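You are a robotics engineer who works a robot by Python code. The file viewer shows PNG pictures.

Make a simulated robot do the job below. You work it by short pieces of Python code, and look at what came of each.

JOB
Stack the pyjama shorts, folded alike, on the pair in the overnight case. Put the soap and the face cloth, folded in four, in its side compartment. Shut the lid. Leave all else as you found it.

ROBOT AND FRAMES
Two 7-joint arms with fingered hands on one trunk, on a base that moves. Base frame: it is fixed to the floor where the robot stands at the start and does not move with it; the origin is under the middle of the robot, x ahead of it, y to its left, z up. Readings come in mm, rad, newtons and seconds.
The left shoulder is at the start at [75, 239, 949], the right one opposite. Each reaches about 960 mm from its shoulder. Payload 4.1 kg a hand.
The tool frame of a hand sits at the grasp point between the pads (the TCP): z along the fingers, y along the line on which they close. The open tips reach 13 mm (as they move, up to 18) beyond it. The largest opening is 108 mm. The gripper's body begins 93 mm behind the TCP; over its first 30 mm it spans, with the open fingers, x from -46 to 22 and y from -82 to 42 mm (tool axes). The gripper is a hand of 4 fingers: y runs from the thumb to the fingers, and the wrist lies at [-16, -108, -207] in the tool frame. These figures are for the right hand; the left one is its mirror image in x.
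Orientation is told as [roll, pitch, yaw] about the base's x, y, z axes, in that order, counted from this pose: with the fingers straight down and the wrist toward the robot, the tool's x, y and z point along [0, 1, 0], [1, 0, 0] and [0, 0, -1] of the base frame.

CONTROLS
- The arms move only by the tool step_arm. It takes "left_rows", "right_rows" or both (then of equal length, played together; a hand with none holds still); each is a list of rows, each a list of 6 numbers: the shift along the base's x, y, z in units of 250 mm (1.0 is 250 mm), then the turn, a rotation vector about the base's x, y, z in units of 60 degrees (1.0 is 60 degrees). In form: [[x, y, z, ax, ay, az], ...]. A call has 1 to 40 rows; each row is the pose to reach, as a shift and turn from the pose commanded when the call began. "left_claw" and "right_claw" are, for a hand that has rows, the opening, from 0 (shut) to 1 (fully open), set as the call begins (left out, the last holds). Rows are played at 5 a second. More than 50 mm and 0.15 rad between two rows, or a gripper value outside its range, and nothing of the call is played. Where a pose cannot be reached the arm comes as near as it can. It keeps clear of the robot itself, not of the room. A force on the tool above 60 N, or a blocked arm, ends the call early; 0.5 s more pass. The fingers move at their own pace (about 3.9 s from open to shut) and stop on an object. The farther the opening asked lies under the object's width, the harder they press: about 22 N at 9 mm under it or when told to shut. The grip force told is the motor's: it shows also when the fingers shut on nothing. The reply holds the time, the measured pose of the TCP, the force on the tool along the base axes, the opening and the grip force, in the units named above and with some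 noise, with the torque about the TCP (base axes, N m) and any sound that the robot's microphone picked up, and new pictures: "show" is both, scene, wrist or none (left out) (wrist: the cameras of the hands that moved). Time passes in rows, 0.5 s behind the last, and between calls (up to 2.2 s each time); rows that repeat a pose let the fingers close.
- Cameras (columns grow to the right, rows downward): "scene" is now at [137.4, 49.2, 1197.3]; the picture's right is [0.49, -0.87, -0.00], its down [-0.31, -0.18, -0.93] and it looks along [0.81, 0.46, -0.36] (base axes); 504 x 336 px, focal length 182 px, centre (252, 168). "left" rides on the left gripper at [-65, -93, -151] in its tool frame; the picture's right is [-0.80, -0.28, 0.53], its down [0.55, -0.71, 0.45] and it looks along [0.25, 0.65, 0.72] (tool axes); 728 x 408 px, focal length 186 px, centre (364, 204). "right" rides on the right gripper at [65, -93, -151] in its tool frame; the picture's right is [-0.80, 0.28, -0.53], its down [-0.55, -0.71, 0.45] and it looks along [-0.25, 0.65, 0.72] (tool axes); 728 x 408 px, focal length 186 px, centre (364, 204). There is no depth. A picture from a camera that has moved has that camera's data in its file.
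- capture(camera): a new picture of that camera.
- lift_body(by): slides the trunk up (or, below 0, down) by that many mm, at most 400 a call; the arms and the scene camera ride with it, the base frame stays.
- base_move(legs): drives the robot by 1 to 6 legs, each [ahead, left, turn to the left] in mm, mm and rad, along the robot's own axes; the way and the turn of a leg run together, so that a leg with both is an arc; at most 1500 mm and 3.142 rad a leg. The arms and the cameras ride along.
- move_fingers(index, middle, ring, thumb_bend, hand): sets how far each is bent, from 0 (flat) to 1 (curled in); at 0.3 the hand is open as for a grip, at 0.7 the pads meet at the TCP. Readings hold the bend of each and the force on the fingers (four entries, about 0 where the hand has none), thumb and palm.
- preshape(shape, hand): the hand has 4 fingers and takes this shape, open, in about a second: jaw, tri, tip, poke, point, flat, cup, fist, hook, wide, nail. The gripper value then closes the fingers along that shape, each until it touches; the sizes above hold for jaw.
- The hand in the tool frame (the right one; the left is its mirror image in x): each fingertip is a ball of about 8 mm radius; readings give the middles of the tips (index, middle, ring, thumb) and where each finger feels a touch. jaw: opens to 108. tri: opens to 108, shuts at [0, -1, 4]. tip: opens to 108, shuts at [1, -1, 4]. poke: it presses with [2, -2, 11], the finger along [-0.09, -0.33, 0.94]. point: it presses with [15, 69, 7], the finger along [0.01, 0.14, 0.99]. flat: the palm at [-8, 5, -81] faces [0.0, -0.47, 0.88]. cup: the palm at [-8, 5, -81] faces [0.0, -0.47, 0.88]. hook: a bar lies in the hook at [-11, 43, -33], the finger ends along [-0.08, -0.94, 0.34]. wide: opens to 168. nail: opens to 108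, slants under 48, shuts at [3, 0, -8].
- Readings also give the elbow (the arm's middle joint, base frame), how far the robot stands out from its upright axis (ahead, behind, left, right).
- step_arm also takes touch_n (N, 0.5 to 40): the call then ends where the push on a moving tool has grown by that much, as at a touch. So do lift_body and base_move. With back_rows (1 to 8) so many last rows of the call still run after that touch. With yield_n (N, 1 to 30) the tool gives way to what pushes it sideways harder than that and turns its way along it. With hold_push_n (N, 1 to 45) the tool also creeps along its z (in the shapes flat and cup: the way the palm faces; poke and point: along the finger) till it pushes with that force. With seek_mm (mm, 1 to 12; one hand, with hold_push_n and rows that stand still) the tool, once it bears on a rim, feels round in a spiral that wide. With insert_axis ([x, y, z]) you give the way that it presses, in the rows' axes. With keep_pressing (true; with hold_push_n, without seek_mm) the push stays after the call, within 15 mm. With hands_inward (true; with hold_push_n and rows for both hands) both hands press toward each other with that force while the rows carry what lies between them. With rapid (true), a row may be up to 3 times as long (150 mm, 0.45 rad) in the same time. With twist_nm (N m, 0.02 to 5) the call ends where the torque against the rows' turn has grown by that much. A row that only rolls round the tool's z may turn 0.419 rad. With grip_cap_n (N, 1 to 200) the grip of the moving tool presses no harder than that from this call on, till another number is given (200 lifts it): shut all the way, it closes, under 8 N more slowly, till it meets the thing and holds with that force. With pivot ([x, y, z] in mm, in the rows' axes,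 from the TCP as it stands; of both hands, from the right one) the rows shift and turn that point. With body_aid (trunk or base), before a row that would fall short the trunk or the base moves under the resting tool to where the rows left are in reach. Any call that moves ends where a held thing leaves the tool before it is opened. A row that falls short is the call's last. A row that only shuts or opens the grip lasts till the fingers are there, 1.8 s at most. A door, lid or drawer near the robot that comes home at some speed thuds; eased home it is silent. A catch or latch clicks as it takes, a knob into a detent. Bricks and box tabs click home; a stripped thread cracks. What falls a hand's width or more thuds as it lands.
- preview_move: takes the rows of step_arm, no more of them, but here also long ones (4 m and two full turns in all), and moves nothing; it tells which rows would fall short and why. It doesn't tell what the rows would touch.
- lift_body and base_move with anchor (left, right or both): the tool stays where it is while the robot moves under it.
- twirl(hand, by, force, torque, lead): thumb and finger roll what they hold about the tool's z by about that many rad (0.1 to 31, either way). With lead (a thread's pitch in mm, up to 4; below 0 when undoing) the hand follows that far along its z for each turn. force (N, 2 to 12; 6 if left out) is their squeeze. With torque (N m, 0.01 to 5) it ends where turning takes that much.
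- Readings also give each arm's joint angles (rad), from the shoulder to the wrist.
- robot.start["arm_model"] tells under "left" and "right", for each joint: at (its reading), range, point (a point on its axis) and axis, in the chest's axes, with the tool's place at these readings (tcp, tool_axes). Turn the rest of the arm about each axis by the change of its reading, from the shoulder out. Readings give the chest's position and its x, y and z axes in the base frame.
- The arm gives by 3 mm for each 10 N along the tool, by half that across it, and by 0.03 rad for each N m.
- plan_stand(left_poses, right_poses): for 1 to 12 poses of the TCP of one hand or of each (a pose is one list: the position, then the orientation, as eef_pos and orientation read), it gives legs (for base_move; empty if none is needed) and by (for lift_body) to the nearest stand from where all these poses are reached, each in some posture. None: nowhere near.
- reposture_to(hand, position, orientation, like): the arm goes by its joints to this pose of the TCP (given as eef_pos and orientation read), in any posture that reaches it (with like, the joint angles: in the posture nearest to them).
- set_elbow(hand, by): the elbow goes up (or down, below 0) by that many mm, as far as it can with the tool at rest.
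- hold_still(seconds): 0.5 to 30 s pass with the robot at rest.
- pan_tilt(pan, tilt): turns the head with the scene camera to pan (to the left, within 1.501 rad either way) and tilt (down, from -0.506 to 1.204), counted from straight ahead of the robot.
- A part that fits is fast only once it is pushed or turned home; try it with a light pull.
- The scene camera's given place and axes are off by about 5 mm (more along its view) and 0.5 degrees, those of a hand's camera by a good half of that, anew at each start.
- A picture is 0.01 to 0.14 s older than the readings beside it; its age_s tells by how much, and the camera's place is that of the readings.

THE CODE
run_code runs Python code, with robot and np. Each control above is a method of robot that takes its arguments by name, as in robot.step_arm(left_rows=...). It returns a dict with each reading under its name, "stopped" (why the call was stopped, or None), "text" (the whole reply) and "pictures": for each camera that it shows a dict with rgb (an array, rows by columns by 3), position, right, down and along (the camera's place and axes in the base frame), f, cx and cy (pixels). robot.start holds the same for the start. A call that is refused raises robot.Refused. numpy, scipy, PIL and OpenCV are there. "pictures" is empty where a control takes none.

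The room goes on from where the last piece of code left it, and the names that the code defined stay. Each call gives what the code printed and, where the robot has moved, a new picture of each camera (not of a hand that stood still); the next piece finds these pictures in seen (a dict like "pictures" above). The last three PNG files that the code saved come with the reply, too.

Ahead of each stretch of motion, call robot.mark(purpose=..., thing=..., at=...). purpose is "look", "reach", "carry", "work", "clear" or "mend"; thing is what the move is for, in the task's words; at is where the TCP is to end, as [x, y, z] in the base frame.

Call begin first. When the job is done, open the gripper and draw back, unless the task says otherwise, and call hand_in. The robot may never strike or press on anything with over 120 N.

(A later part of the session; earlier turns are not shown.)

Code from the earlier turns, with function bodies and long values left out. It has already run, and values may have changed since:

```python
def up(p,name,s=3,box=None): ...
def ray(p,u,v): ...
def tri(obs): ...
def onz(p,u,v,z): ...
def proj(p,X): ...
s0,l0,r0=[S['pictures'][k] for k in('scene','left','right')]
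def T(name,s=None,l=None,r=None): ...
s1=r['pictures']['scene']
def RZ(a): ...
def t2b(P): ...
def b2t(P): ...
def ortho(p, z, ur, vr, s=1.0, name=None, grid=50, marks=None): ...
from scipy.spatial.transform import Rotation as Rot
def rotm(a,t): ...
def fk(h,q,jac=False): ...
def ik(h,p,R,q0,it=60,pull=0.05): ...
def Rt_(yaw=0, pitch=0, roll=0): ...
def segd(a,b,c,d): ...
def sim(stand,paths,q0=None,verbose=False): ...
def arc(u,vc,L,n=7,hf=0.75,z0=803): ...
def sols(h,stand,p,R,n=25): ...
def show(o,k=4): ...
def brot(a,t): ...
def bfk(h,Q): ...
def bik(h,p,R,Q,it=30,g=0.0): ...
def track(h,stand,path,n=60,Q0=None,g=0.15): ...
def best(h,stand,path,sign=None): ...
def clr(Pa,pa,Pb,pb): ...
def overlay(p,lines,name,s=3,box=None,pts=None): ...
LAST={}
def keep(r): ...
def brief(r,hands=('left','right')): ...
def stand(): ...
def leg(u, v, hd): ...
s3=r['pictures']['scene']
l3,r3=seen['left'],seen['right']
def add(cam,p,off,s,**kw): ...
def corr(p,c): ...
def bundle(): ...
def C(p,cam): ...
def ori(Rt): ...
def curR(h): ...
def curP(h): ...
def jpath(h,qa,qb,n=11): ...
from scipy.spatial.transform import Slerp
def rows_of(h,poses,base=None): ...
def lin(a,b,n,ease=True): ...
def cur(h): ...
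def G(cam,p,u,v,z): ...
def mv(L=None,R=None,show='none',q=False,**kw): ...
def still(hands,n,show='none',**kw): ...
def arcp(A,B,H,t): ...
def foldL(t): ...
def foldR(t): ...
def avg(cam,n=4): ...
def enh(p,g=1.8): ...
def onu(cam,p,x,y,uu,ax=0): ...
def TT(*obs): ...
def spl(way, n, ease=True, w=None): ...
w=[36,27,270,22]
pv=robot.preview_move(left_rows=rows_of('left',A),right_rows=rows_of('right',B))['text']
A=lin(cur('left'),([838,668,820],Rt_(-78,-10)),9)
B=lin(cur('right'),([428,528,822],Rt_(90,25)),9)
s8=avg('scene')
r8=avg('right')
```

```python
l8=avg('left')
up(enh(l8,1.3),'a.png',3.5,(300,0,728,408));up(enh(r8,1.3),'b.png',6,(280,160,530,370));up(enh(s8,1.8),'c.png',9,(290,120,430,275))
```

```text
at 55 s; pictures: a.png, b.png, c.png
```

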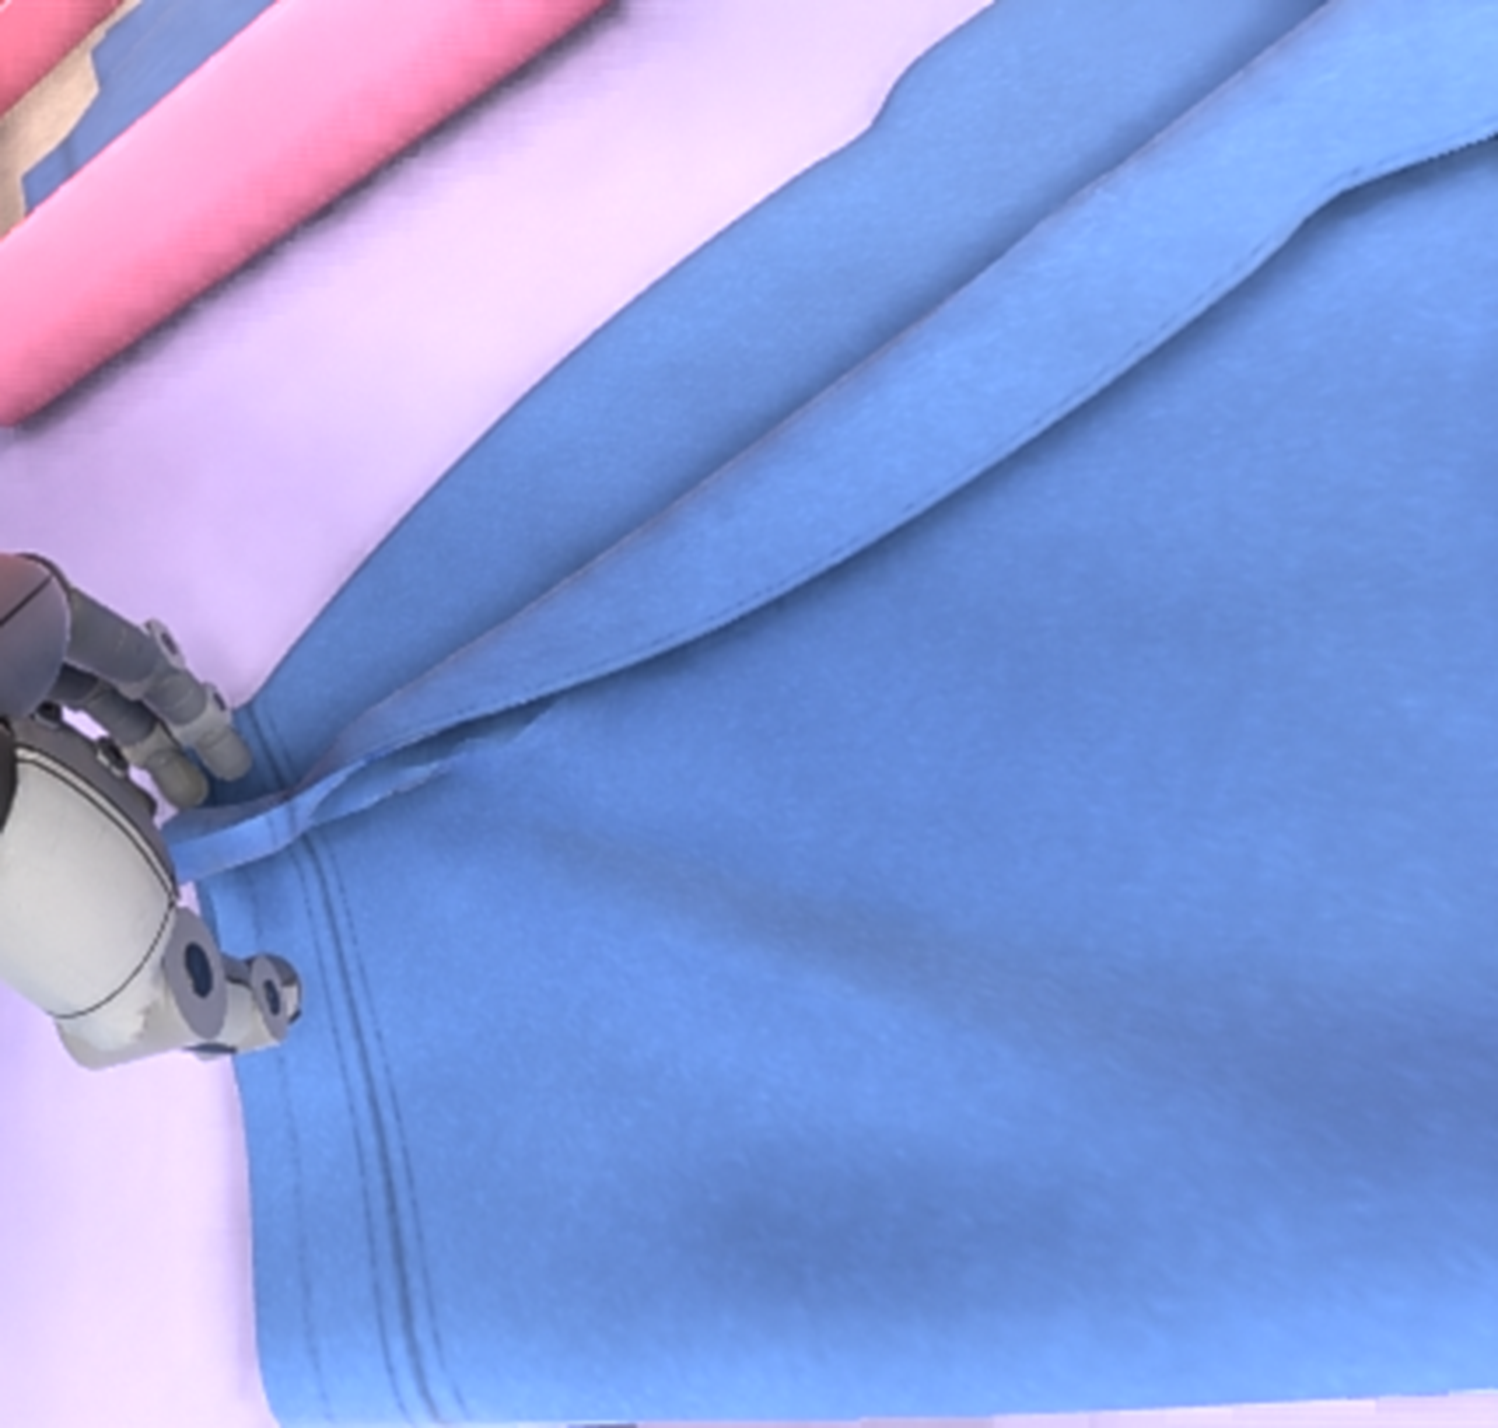

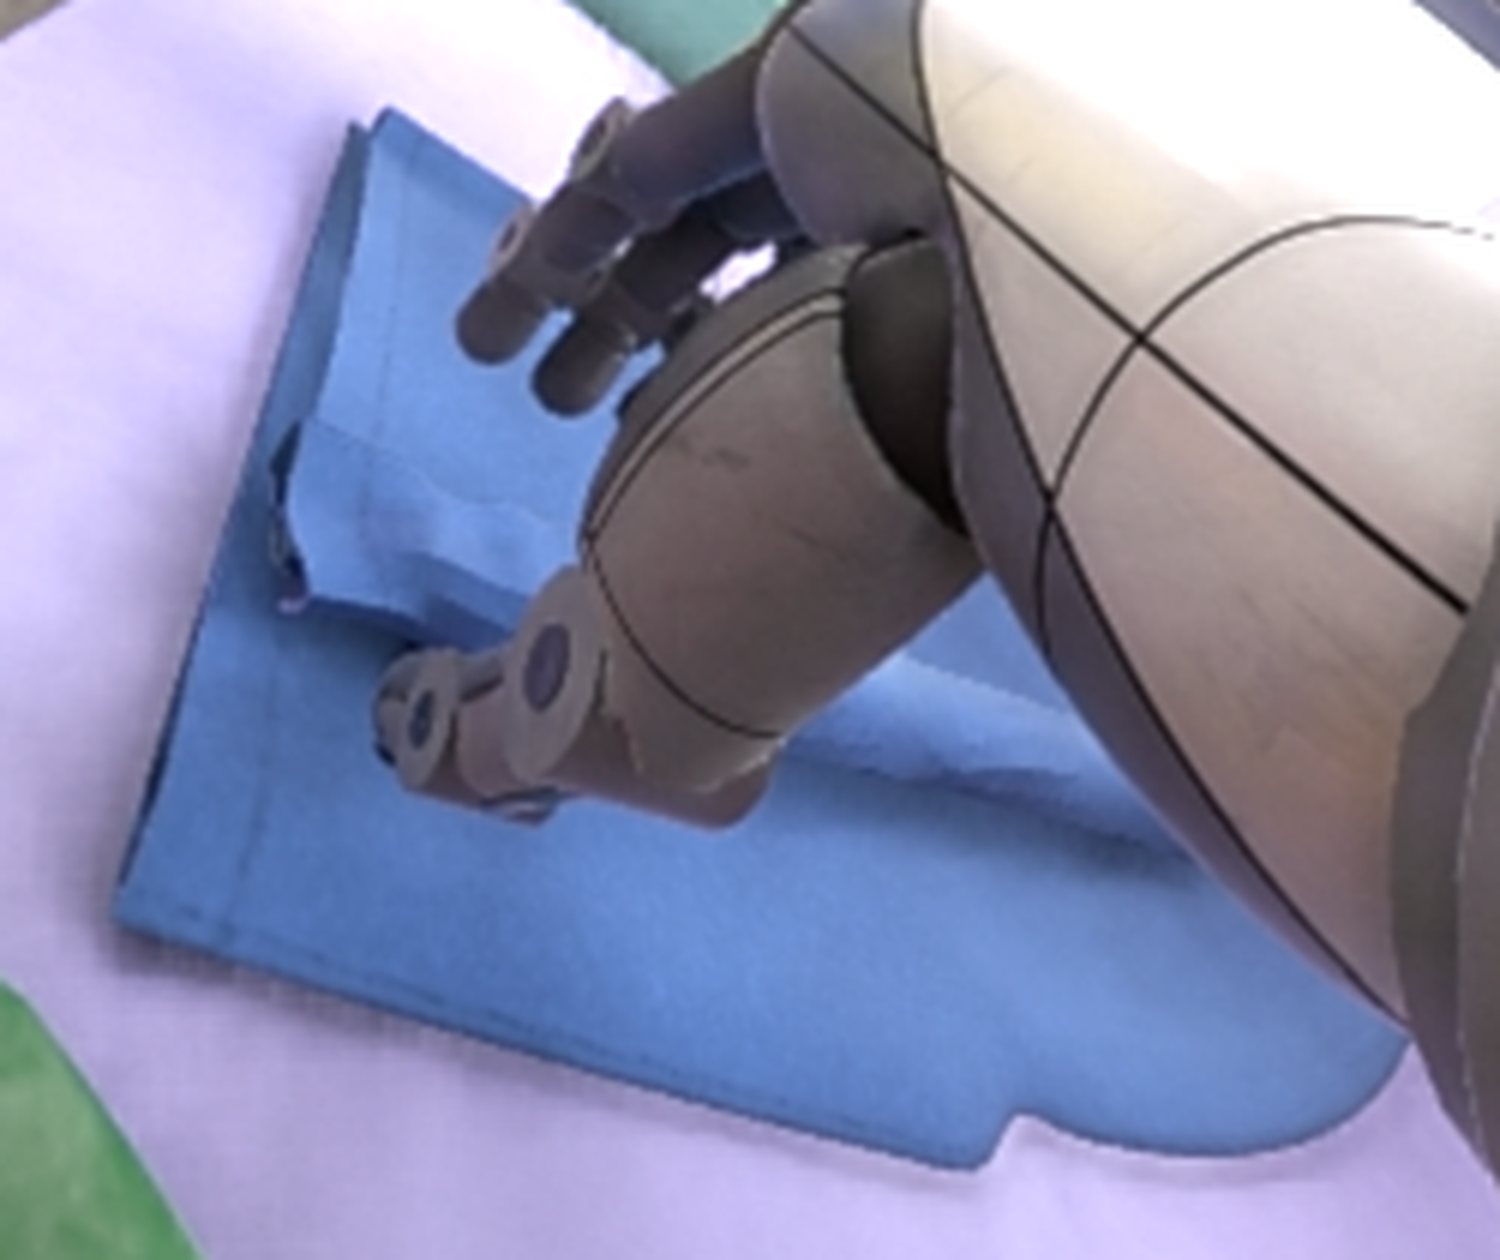

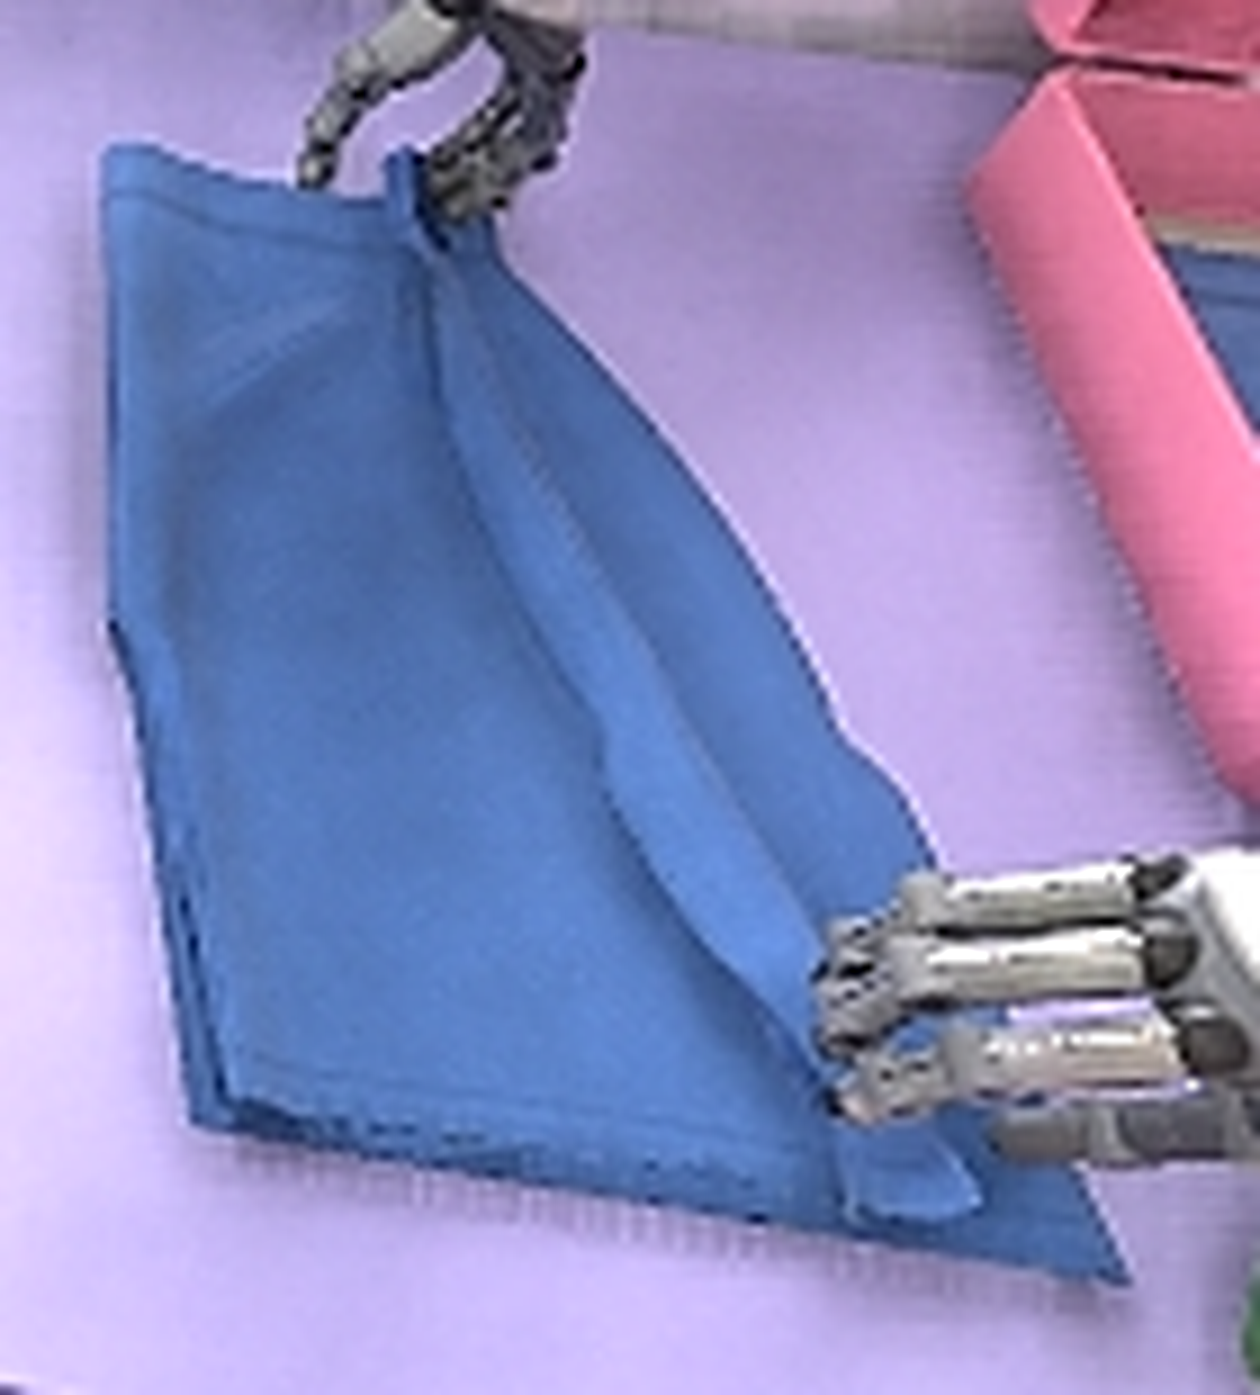

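```python
print('notch',TT(('left',l8,300+1322/3.5,203/3.5),('scene',s8,290+603/9,120+738/9)))
print('lower notch',TT(('left',l8,300+872/3.5,127/3.5),('right',r8,280+1020/6,160+1112/6),('scene',s8,290+842/9,120+738/9)))
print('hem corner',TT(('right',r8,280+303/6,160+422/6),('scene',s8,290+850/9,120+1215/9)))
print('hem fold',TT(('right',r8,280+285/6,160+607/6),('scene',s8,290+982/9,120+1200/9)))
print('waist top',TT(('left',l8,300+290/3.5,815/3.5),('scene',s8,290+410/9,120+215/9)))
# tail edge: left-camera curve against the scene curve
sc=np.array([(430,300),(445,420),(490,540),(545,660),(603,738),(615,805),(660,890),(715,960),(800,1050)])/9+[290,120]
scd=np.concatenate([np.linspace(sc[i],sc[i+1],20) for i in range(len(sc)-1)])
for x,y in [(540,700),(760,605),(980,473),(1200,312),(1490,138)]:
    c=[TT(('left',l8,300+x/3.5,y/3.5),('scene',s8,a,b)) for a,b in scd];c.sort(key=lambda t:t[1][0]);print(c[0])
```

```text
notch (array([564.2, 600.1, 791.9]), [1.0, 1.0])
lower notch (array([591.6, 504.1, 782.7]), [0.2, 0.9, 0.9])
hem corner (array([400.9, 553.8, 799.4]), [1.2, 1.2])
hem fold (array([411.5, 512.5, 797.7]), [2.1, 2.1])
waist top (array([819.2, 661.8, 820.2]), [2.0, 2.0])
(array([750.3, 660.7, 831.2]), [0.6, 0.6])
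(array([697.5, 649.8, 809.2]), [0.1, 0.1])
(array([646.9, 636.2, 802.8]), [0.0, 0.0])
(array([592.4, 614.5, 792.5]), [0.1, 0.1])
(array([562.9, 614.1, 810. ]), [0.1, 0.1])
at 55 s; pictures: none, as the robot has not moved
```

```python
def tippose(h,i,P,R): return (np.array(P,float)-R@np.array(LAST[h+'_fingertips'][i]),R)
def tips(h): return curP(h)+np.array(LAST[h+'_fingertips'])@curR(h).T
print(tips('left'),tips('right'))
robot.mark(purpose="work",thing="pyjama shorts, smooth the side edge",at=t2b([690,565,812]).tolist())
RL=Rt_(-80,18);RR=Rt_(90,-14)
A=spl([cur('left'),tippose('left',3,[832,698,812],Rt_(-80,8)),tippose('left',3,[832,686,800],RL),tippose('left',3,[828,634,799],RL),tippose('left',3,[760,626,798],RL),tippose('left',3,[700,603,798],RL),tippose('left',3,[680,595,798],RL)],30,w=[5,3,6,6,6,3])
B=spl([cur('right'),tippose('right',1,[430,582,822],Rt_(90,-3)),tippose('right',1,[425,580,799],RR),tippose('right',1,[425,510,798],RR),tippose('right',1,[465,522,798],RR)],30,w=[7,4,12,6])
pv=robot.preview_move(left_rows=rows_of('left',A),right_rows=rows_of('right',B))['text'];print(pv)
if pv.startswith('every row'): r=mv(A,B)
s9=avg('scene');up(enh(s9,1.8),'c.png',8,(290,120,450,285))
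```

```text
[[836.4 636.2 809.9]
 [854.3 640.6 810. ]
 [871.4 643.9 812.5]
 [833.2 705.8 822.8]] [[419.5 563.4 833.6]
 [438.9 561.7 832.6]
 [456.4 560.6 837. ]
 [432.3 498.7 804.7]]
every row is in reach
left fingertips at the last pose, as now bent (base frame): [[484.0, 711.0, 818.0], [501.0, 720.0, 818.0], [515.0, 729.0, 821.0], [463.0, 776.0, 797.0]]
right fingertips at the last pose, as now bent (base frame): [[262.0, 635.0, 798.0], [281.0, 640.0, 798.0], [296.0, 647.0, 802.0], [294.0, 575.0, 816.0]]
t 62.0 stopped None
  left T [683.2 562.4 811.4] ori [0.0, -0.314, -1.08] F [0.1 0.2 0.9] w 54.6 g 0.1 ff [0.1, 0.0, 0.1, 0.0, 0.1, 0.1] q [1.1, 0.6, -1.31, 1.6, 0.89, -0.48, 0.42]
  right T [454.4 490.1 810.6] ori [0.005, 0.248, 1.881] F [-1.6 -0.1 -0.9] w 54.2 g 0.1 ff [0.1, 0.1, 0.0, 0.0, 0.0, 0.0] q [1.22, 1.14, -1.4, 2.09, 1.74, -1.05, -0.85]
  > left joints allow a turn about the tool's z of: [0.175, -2.967]
  > right joints allow a turn about the tool's z of: [2.269, -2.967]
at 62 s; pictures: scene, right, left, c.png
```

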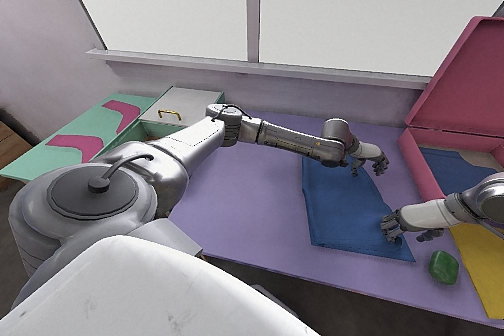

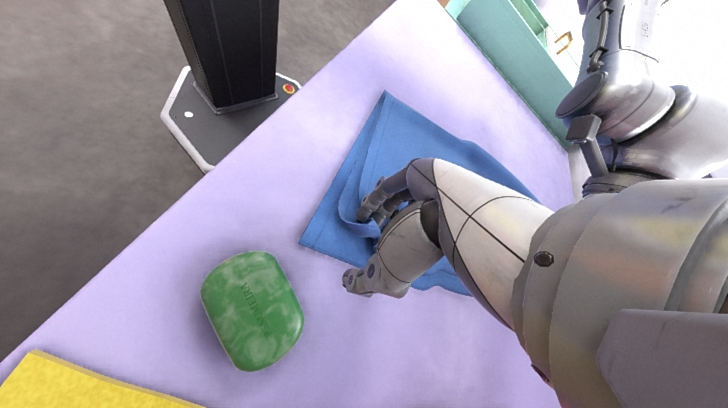

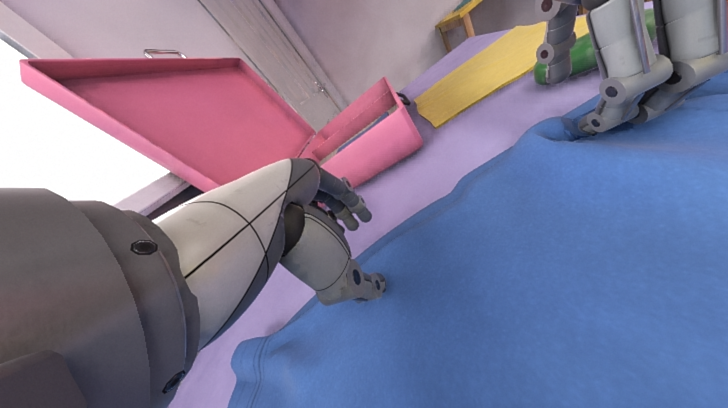

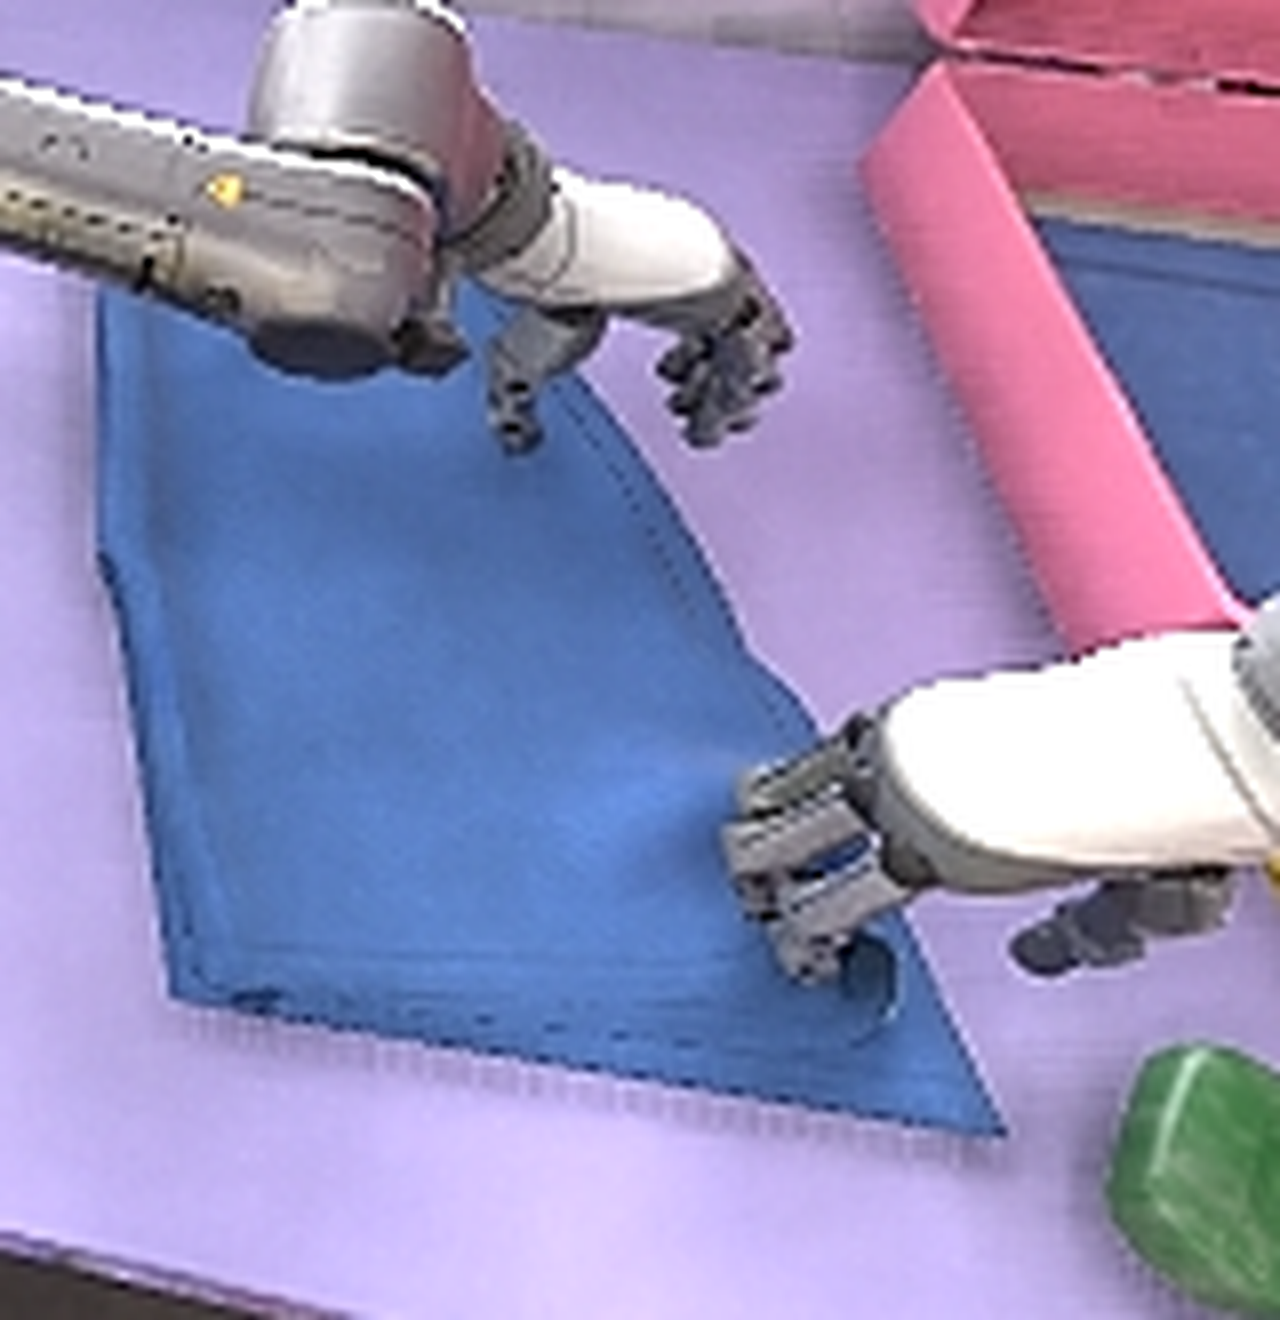

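```python
r9=avg('right');l9=avg('left')
up(enh(r9,1.3),'a.png',8,(290,140,450,310));up(enh(l9,1.3),'b.png',6,(460,60,700,220))
print(tips('right'))
```

```text
[[445.  523.7 797.8]
 [464.4 521.6 798. ]
 [482.3 524.5 800.6]
 [457.5 455.3 816.7]]
at 62 s; pictures: a.png, b.png
```

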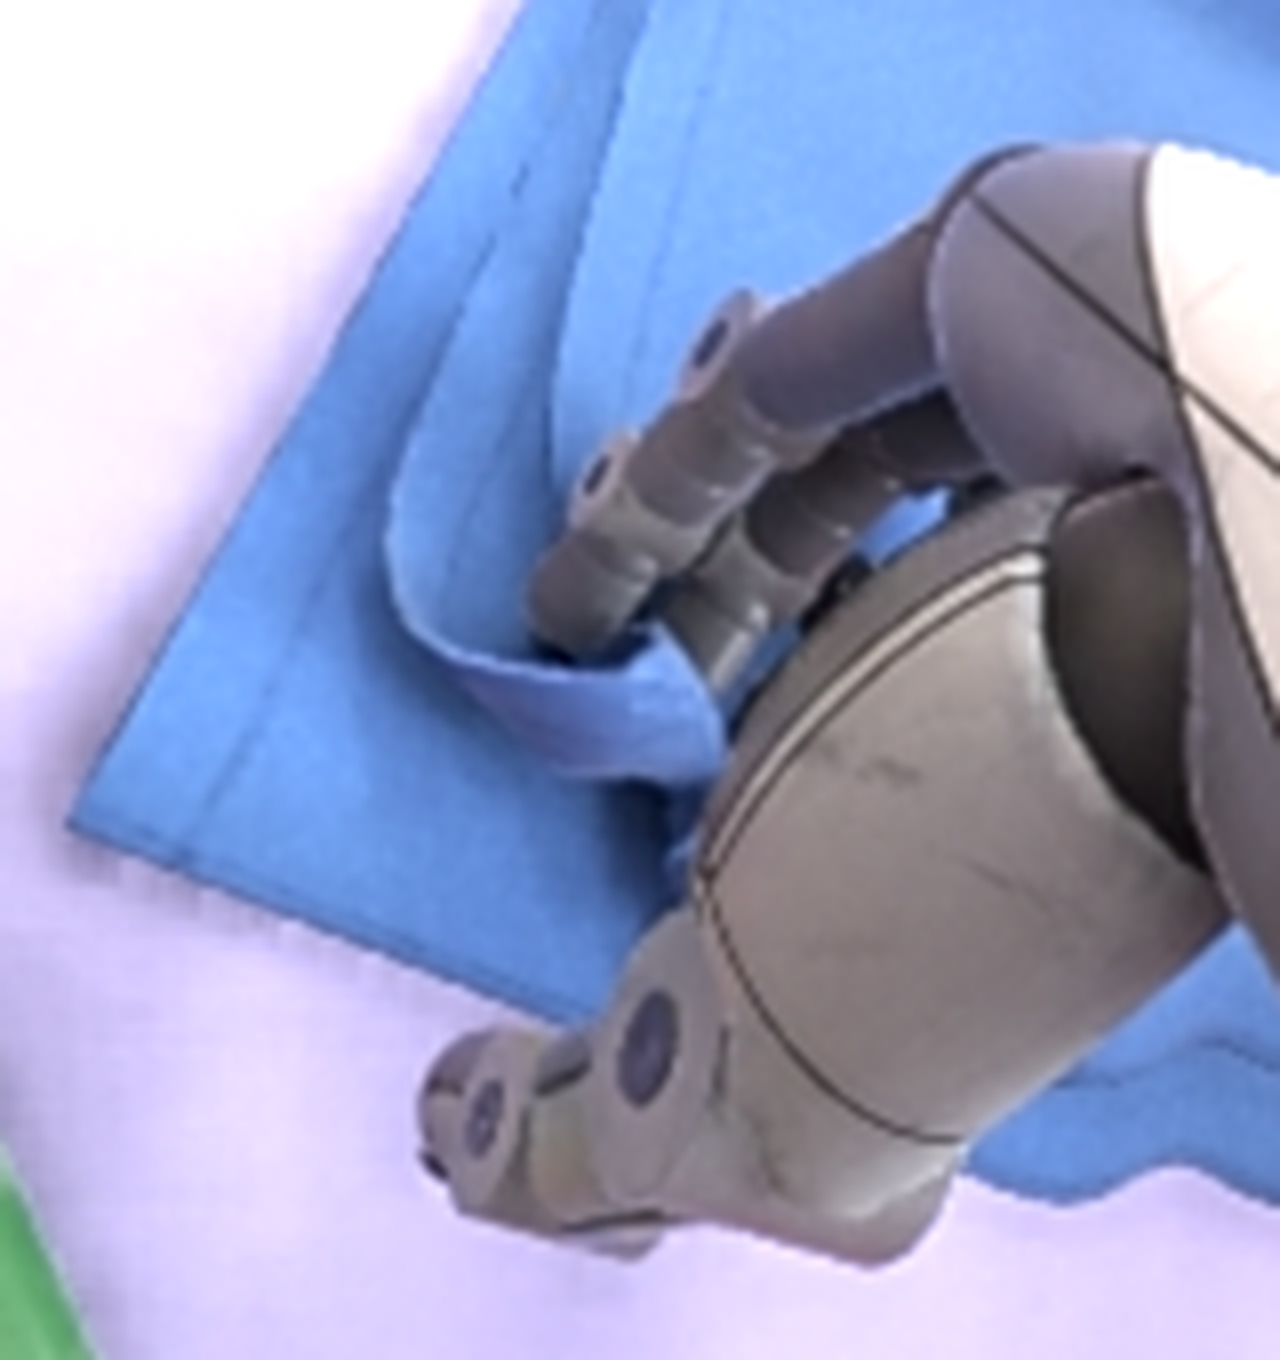

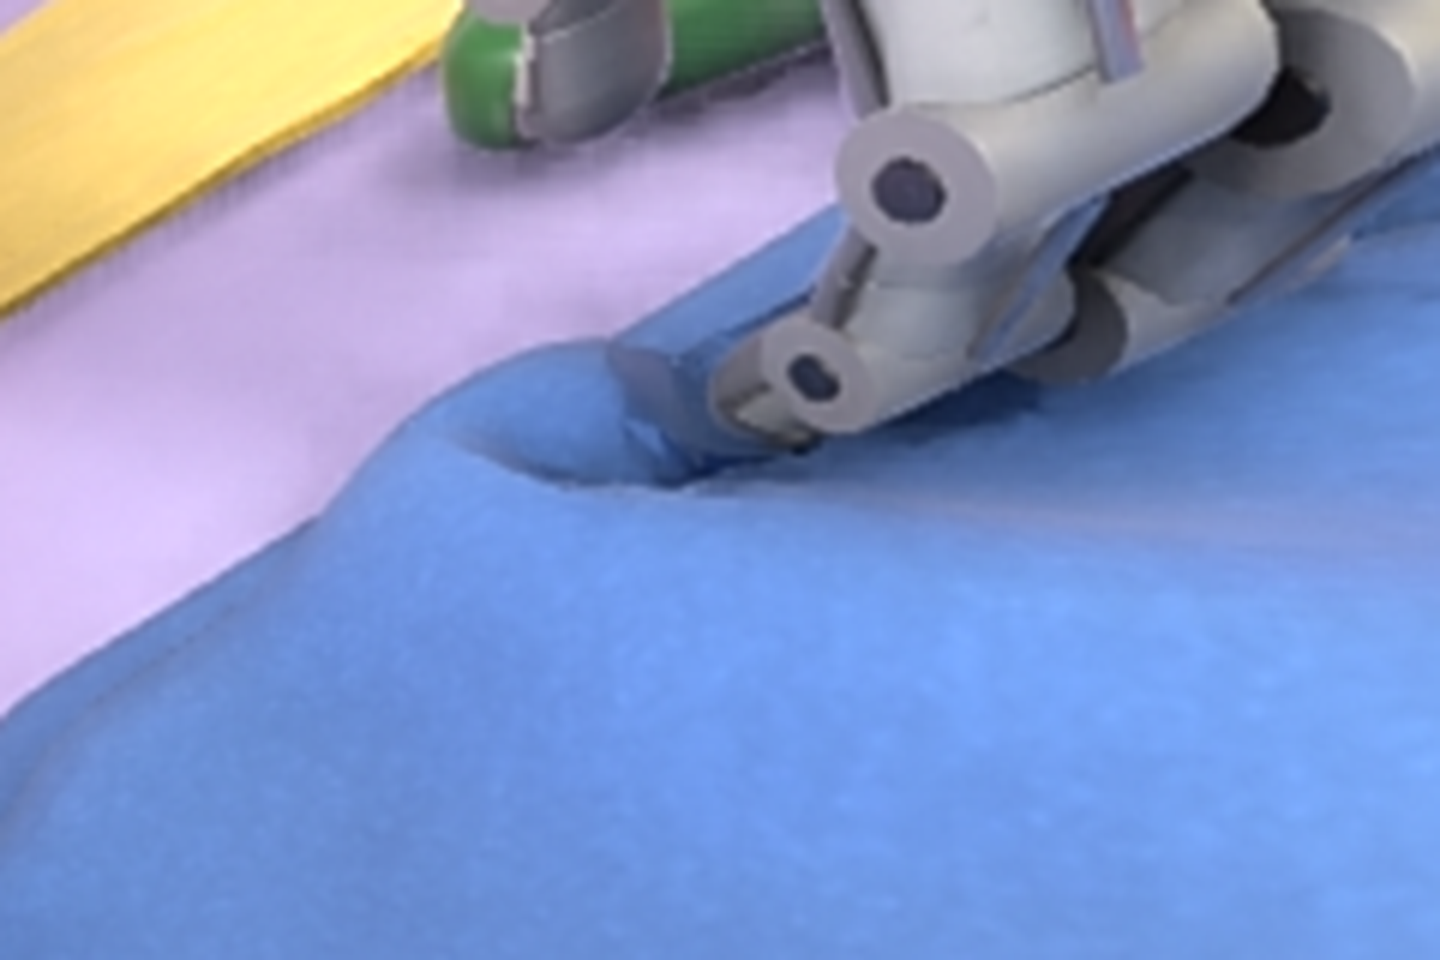

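```python
robot.mark(purpose="mend",thing="pyjama shorts, curled hem corner",at=t2b([395,447,812]).tolist())
brief(robot.move_fingers(hand='right',thumb_bend=0.1),['right']);print(tips('right'))
A=spl([cur('left'),([672,585,860],Rt_(-72,12)),([598,745,890],Rt_(0,0))],18)
B=spl([cur('right'),tippose('right',1,[428,512,797],RR),tippose('right',1,[408,482,797],RR),tippose('right',1,[404,474,803],RR)],18)
pv=robot.preview_move(left_rows=rows_of('left',A),right_rows=rows_of('right',B))['text'];print(pv)
```

```text
t 63.3 stopped None
  right T [454.4 489.9 810.6] ori [0.005, 0.248, 1.88] F [-1.6 -0.  -0.9] w 97.3 g 0.2 ff [0.0, 0.1, 0.0, 0.0, 0.0, 0.0] q [1.22, 1.14, -1.4, 2.09, 1.74, -1.05, -0.85]
[[445.1 523.6 797.8]
 [464.5 521.5 798. ]
 [482.4 524.3 800.6]
 [462.8 417.6 833.6]]
every row is in reach
left fingertips at the last pose, as now bent (base frame): [[374.0, 896.0, 886.0], [369.0, 914.0, 886.0], [363.0, 930.0, 889.0], [304.0, 886.0, 887.0]]
right fingertips at the last pose, as now bent (base frame): [[219.0, 571.0, 803.0], [238.0, 576.0, 803.0], [253.0, 583.0, 806.0], [269.0, 477.0, 839.0]]
at 63 s; pictures: scene, right
```

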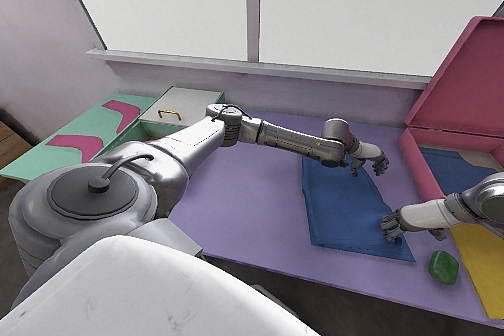

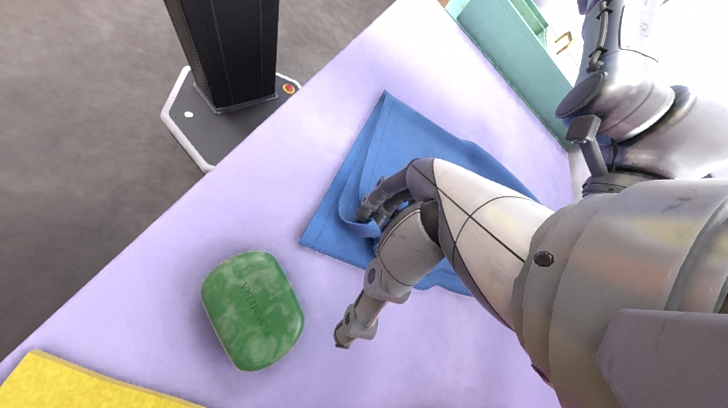

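```python
r=mv(A,B,left_claw=0.62)
s9=avg('scene');up(enh(s9,1.8),'c.png',8,(290,120,450,285));r9=avg('right');up(enh(r9,1.3),'a.png',5,(260,80,520,330))
```

```text
t 67.5 stopped None
  left T [597.8 744.8 889.7] ori [0.0, -0.007, 0.312] F [-0.3 -1.   0.5] w 65.7 g 0.1 ff [0.1, 0.1, 0.0, 0.0, 0.0, 0.0] q [1.09, 0.67, -1.2, 2.26, 0.66, -1.99, 1.95]
  right T [394.7 442.8 815.1] ori [-0.005, 0.244, 1.887] F [ 0.3  1.3 -1. ] w 98.9 g 0.1 ff [0.1, 0.0, 0.0, 0.1, 0.0, 0.0] q [1.15, 1.34, -1.38, 2.19, 1.77, -1.03, -0.97]
  > left joints allow a turn about the tool's z of: [4.887, -0.873]
  > right joints allow a turn about the tool's z of: [2.443, -3.316]
at 67 s; pictures: scene, right, left, c.png, a.png
```

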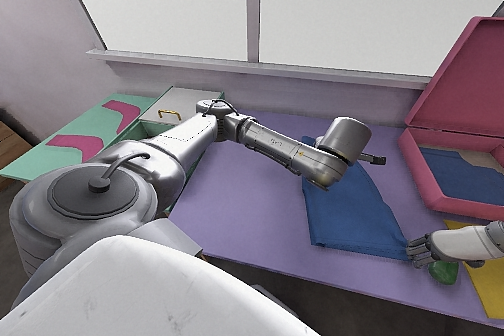

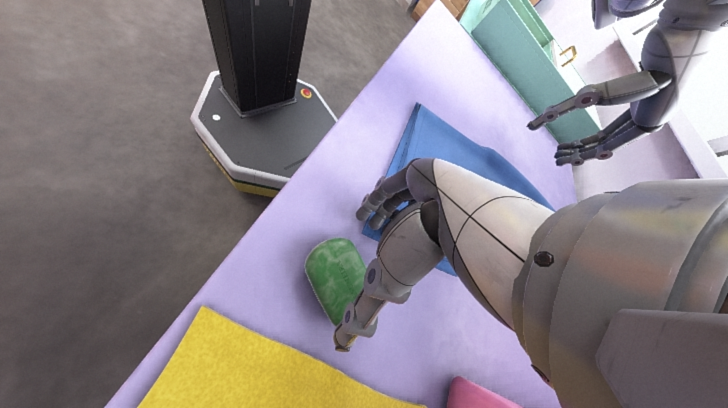

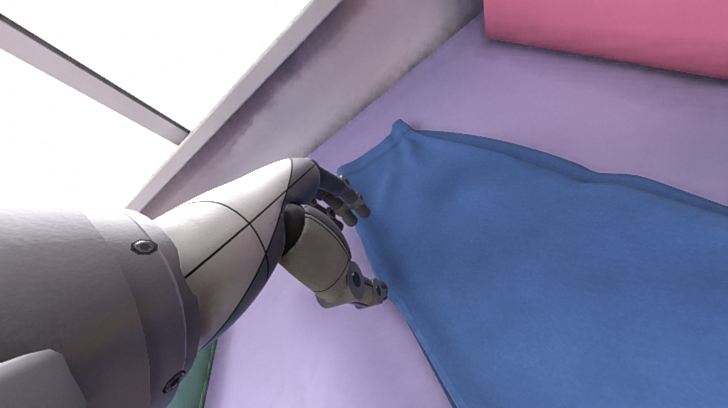

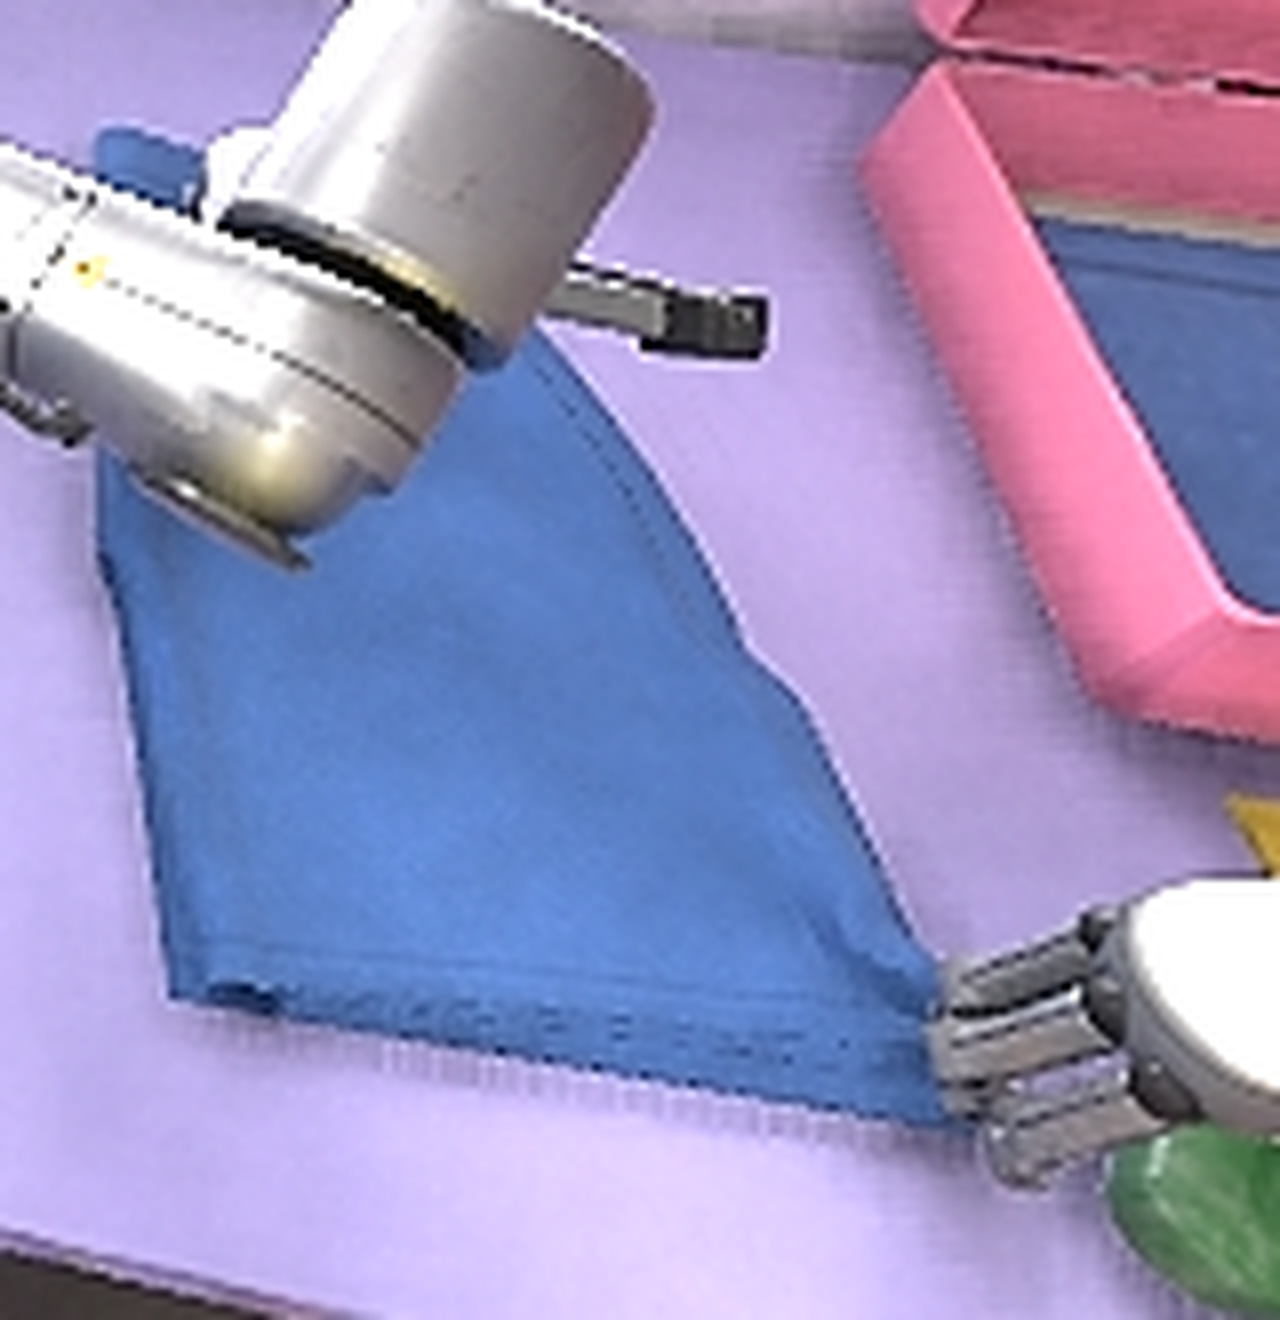

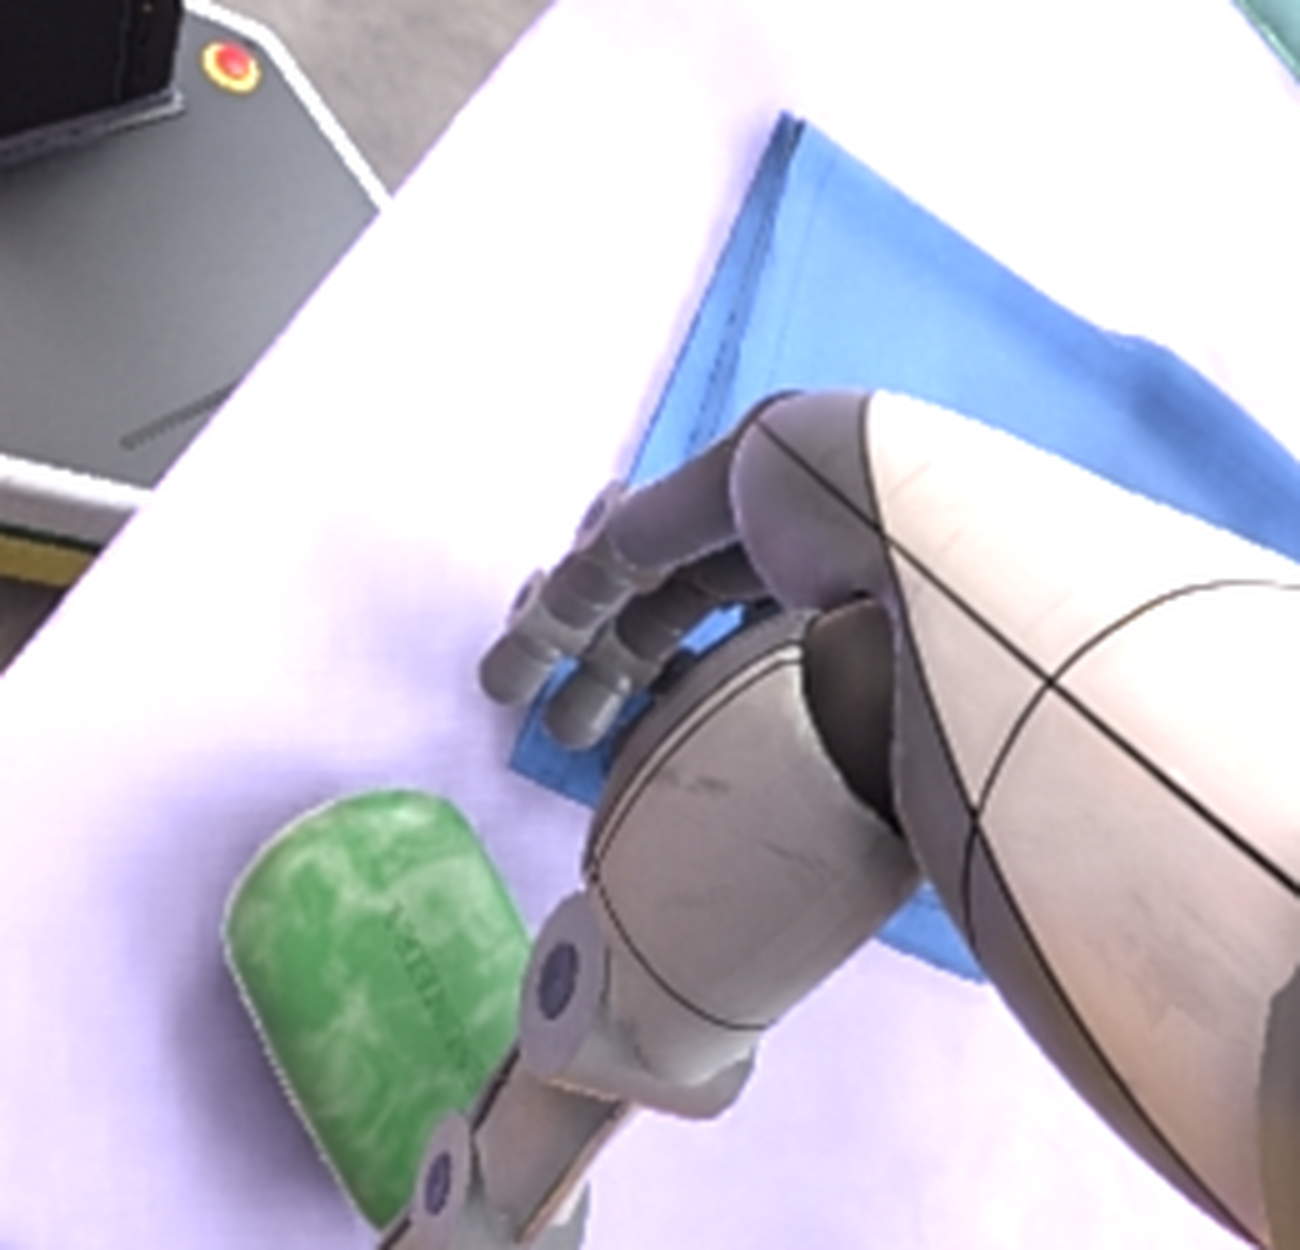

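```python
def L3(x,y):return ('left',l3,360+x/4,40+y/4)
def R3(x,y):return ('right',r3,x/4,70+y/4)
def S3(x,y):return ('scene',s3,90+x/4,y/4)
def S0(x,y):return ('scene',s0,x/3,y/3)
def S1(x,y):return ('scene',s1,x/3,y/3)
def L0(x,y):return ('left',l0,x/2,y/2)
def R0_(x,y):return ('right',r0,x/2,y/2)
print('lidTL',TT(S0(628,270),L0(525,268),S3(1003,44),R3(1116,85),S1(1033,55)))
print('lidTR',TT(S0(1014,268),R0_(701,85)))
print('lidBL',TT(R0_(122,103),R3(1033,413),S3(897,443),L3(353,452)))
print('lidBR',TT(R0_(605,308),L0(917,188),S3(1437,524),S0(980,524)))
print('lid TL back',TT(R3(1131,67),L3(191,143)))
print('FL in',TT(L3(755,618),R3(878,783),S3(867,664),L0(862,573),S1(828,432)))
print('FR out',TT(S0(1046,682),L0(1205,228),R0_(537,522),L3(1327,58),S3(1608,822)))
print('BL',TT(S0(637,505),L0(713,420),R0_(125,118),R3(1025,428),S3(892,455)))
print('BR',TT(S0(980,530),L0(920,192),R0_(600,313),S3(1432,532)))
print('div back top',TT(S0(851,537),L0(860,284),R0_(480,280),R3(1343,548),S3(1224,530),L3(607,229)))
print('floor BL',TT(R0_(160,178),R3(1031,471),S1(950,395)))
print('handle L',TT(S0(694,680),L0(996,467),R0_(152,466),S3(1101,755),L3(963,455)),'R',TT(S0(812,694),L0(1068,392),R0_(323,494),S3(1261,790),L3(1088,328)))
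print('handle bar L',TT(S0(696,703),L0(1008,471),R0_(155,485),S3(1100,778),L3(978,462)))
```

```text
lidTL (array([ 989.1,  369.3, 1218.5]), [2.5, 3.5, 3.9, 1.7, 2.7])
lidTR (array([ 995. , -175.5, 1219.4]), [2.4, 2.4])
lidBL (array([952.5, 368.1, 868.6]), [2.1, 2.0, 5.1, 2.7])
lidBR (array([ 954.7, -177.1,  864.5]), [3.0, 2.1, 3.2, 1.3])
lid TL back (array([1026.5,  366.4, 1211.2]), [0.2, 0.2])
FL in (array([598.2, 364.4, 858. ]), [0.3, 0.8, 3.2, 3.7, 2.1])
FR out (array([ 587. , -167.5,  863.3]), [3.2, 2.1, 7.9, 2.4, 2.9])
BL (array([945.7, 369.5, 854.7]), [3.3, 1.1, 1.6, 2.7, 3.7])
BR (array([ 945.9, -173.9,  859.1]), [3.2, 1.9, 3.5, 2.7])
div back top (array([936.6,  10.6, 832.2]), [2.0, 6.7, 1.9, 6.5, 6.5, 2.6])
floor BL (array([934.8, 358.8, 792.5]), [1.2, 2.5, 1.7])
handle L (array([585. , 160.8, 818.6]), [1.4, 1.6, 1.0, 0.9, 1.5]) R (array([583.8,  39.4, 821.2]), [1.4, 2.8, 0.6, 0.4, 0.8])
handle bar L (array([574. , 154.9, 803.5]), [2.0, 1.2, 2.3, 0.7, 2.7])
at 67 s; pictures: none, as the robot has not moved
```

```python
def laypath(v,sg):
    P=[(600,v,890),(600,v,794),(620,v,900),(700,v,1050),(760,v,1160),(895,v,1120),(895,v,1070),(780,v,950),(660,v,820),(660,v,900)]
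    out=[]
    for a,b in zip(P[:-1],P[1:]): out+=lin((a,Rt_(0)),(b,Rt_(0)),3,False)
    return out
for u in (30,70):
  for z in (1138,1220,1300):
    st=(u,647,0,z);o=[]
    for h,v in(('left',745),('right',548)):
        b=best(h,st,laypath(v,0))[-1];o.append(b[0])
    print(st,o,np.round(b[1][2],2).tolist(),np.round(b[1][14],2).tolist(),b[2][2,3])
```

```text
(30, 647, 0, 1138) [0.28, 0.26] [0.93, 0.79, -1.32, 2.16, 0.42, -1.51, 1.58] [1.74, 0.54, -1.32, 0.93, 1.3, -1.24, 0.81] [402.1 203.3 995.8]
(30, 647, 0, 1220) [0.38, 0.38] [0.69, 0.66, -1.22, 2.0, 0.22, -1.43, 1.43] [1.56, 0.54, -1.21, 1.04, 1.11, -1.22, 0.88] [353.4 222.1 991.6]
(30, 647, 0, 1300) [0.5, 0.5] [0.66, 0.63, -1.34, 1.81, 0.12, -1.26, 1.52] [1.44, 0.51, -1.22, 1.07, 1.0, -1.15, 0.93] [ 343.8  231.8 1055. ]
(70, 647, 0, 1138) [0.17, 0.16] [0.71, 0.69, -1.13, 2.26, 0.3, -1.68, 1.43] [1.7, 0.67, -1.28, 1.23, 1.25, -1.31, 0.97] [399.2 214.5 922.2]
(70, 647, 0, 1220) [0.28, 0.27] [0.54, 0.61, -1.12, 2.09, 0.11, -1.53, 1.34] [1.52, 0.64, -1.19, 1.3, 1.06, -1.3, 1.02] [351.1 227.9 950.4]
(70, 647, 0, 1300) [0.39, 0.39] [0.55, 0.62, -1.29, 1.9, 0.04, -1.33, 1.48] [1.38, 0.61, -1.18, 1.32, 0.93, -1.25, 1.05] [ 350.2  226.1 1030.9]
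at 67 s; pictures: none, as the robot has not moved
```

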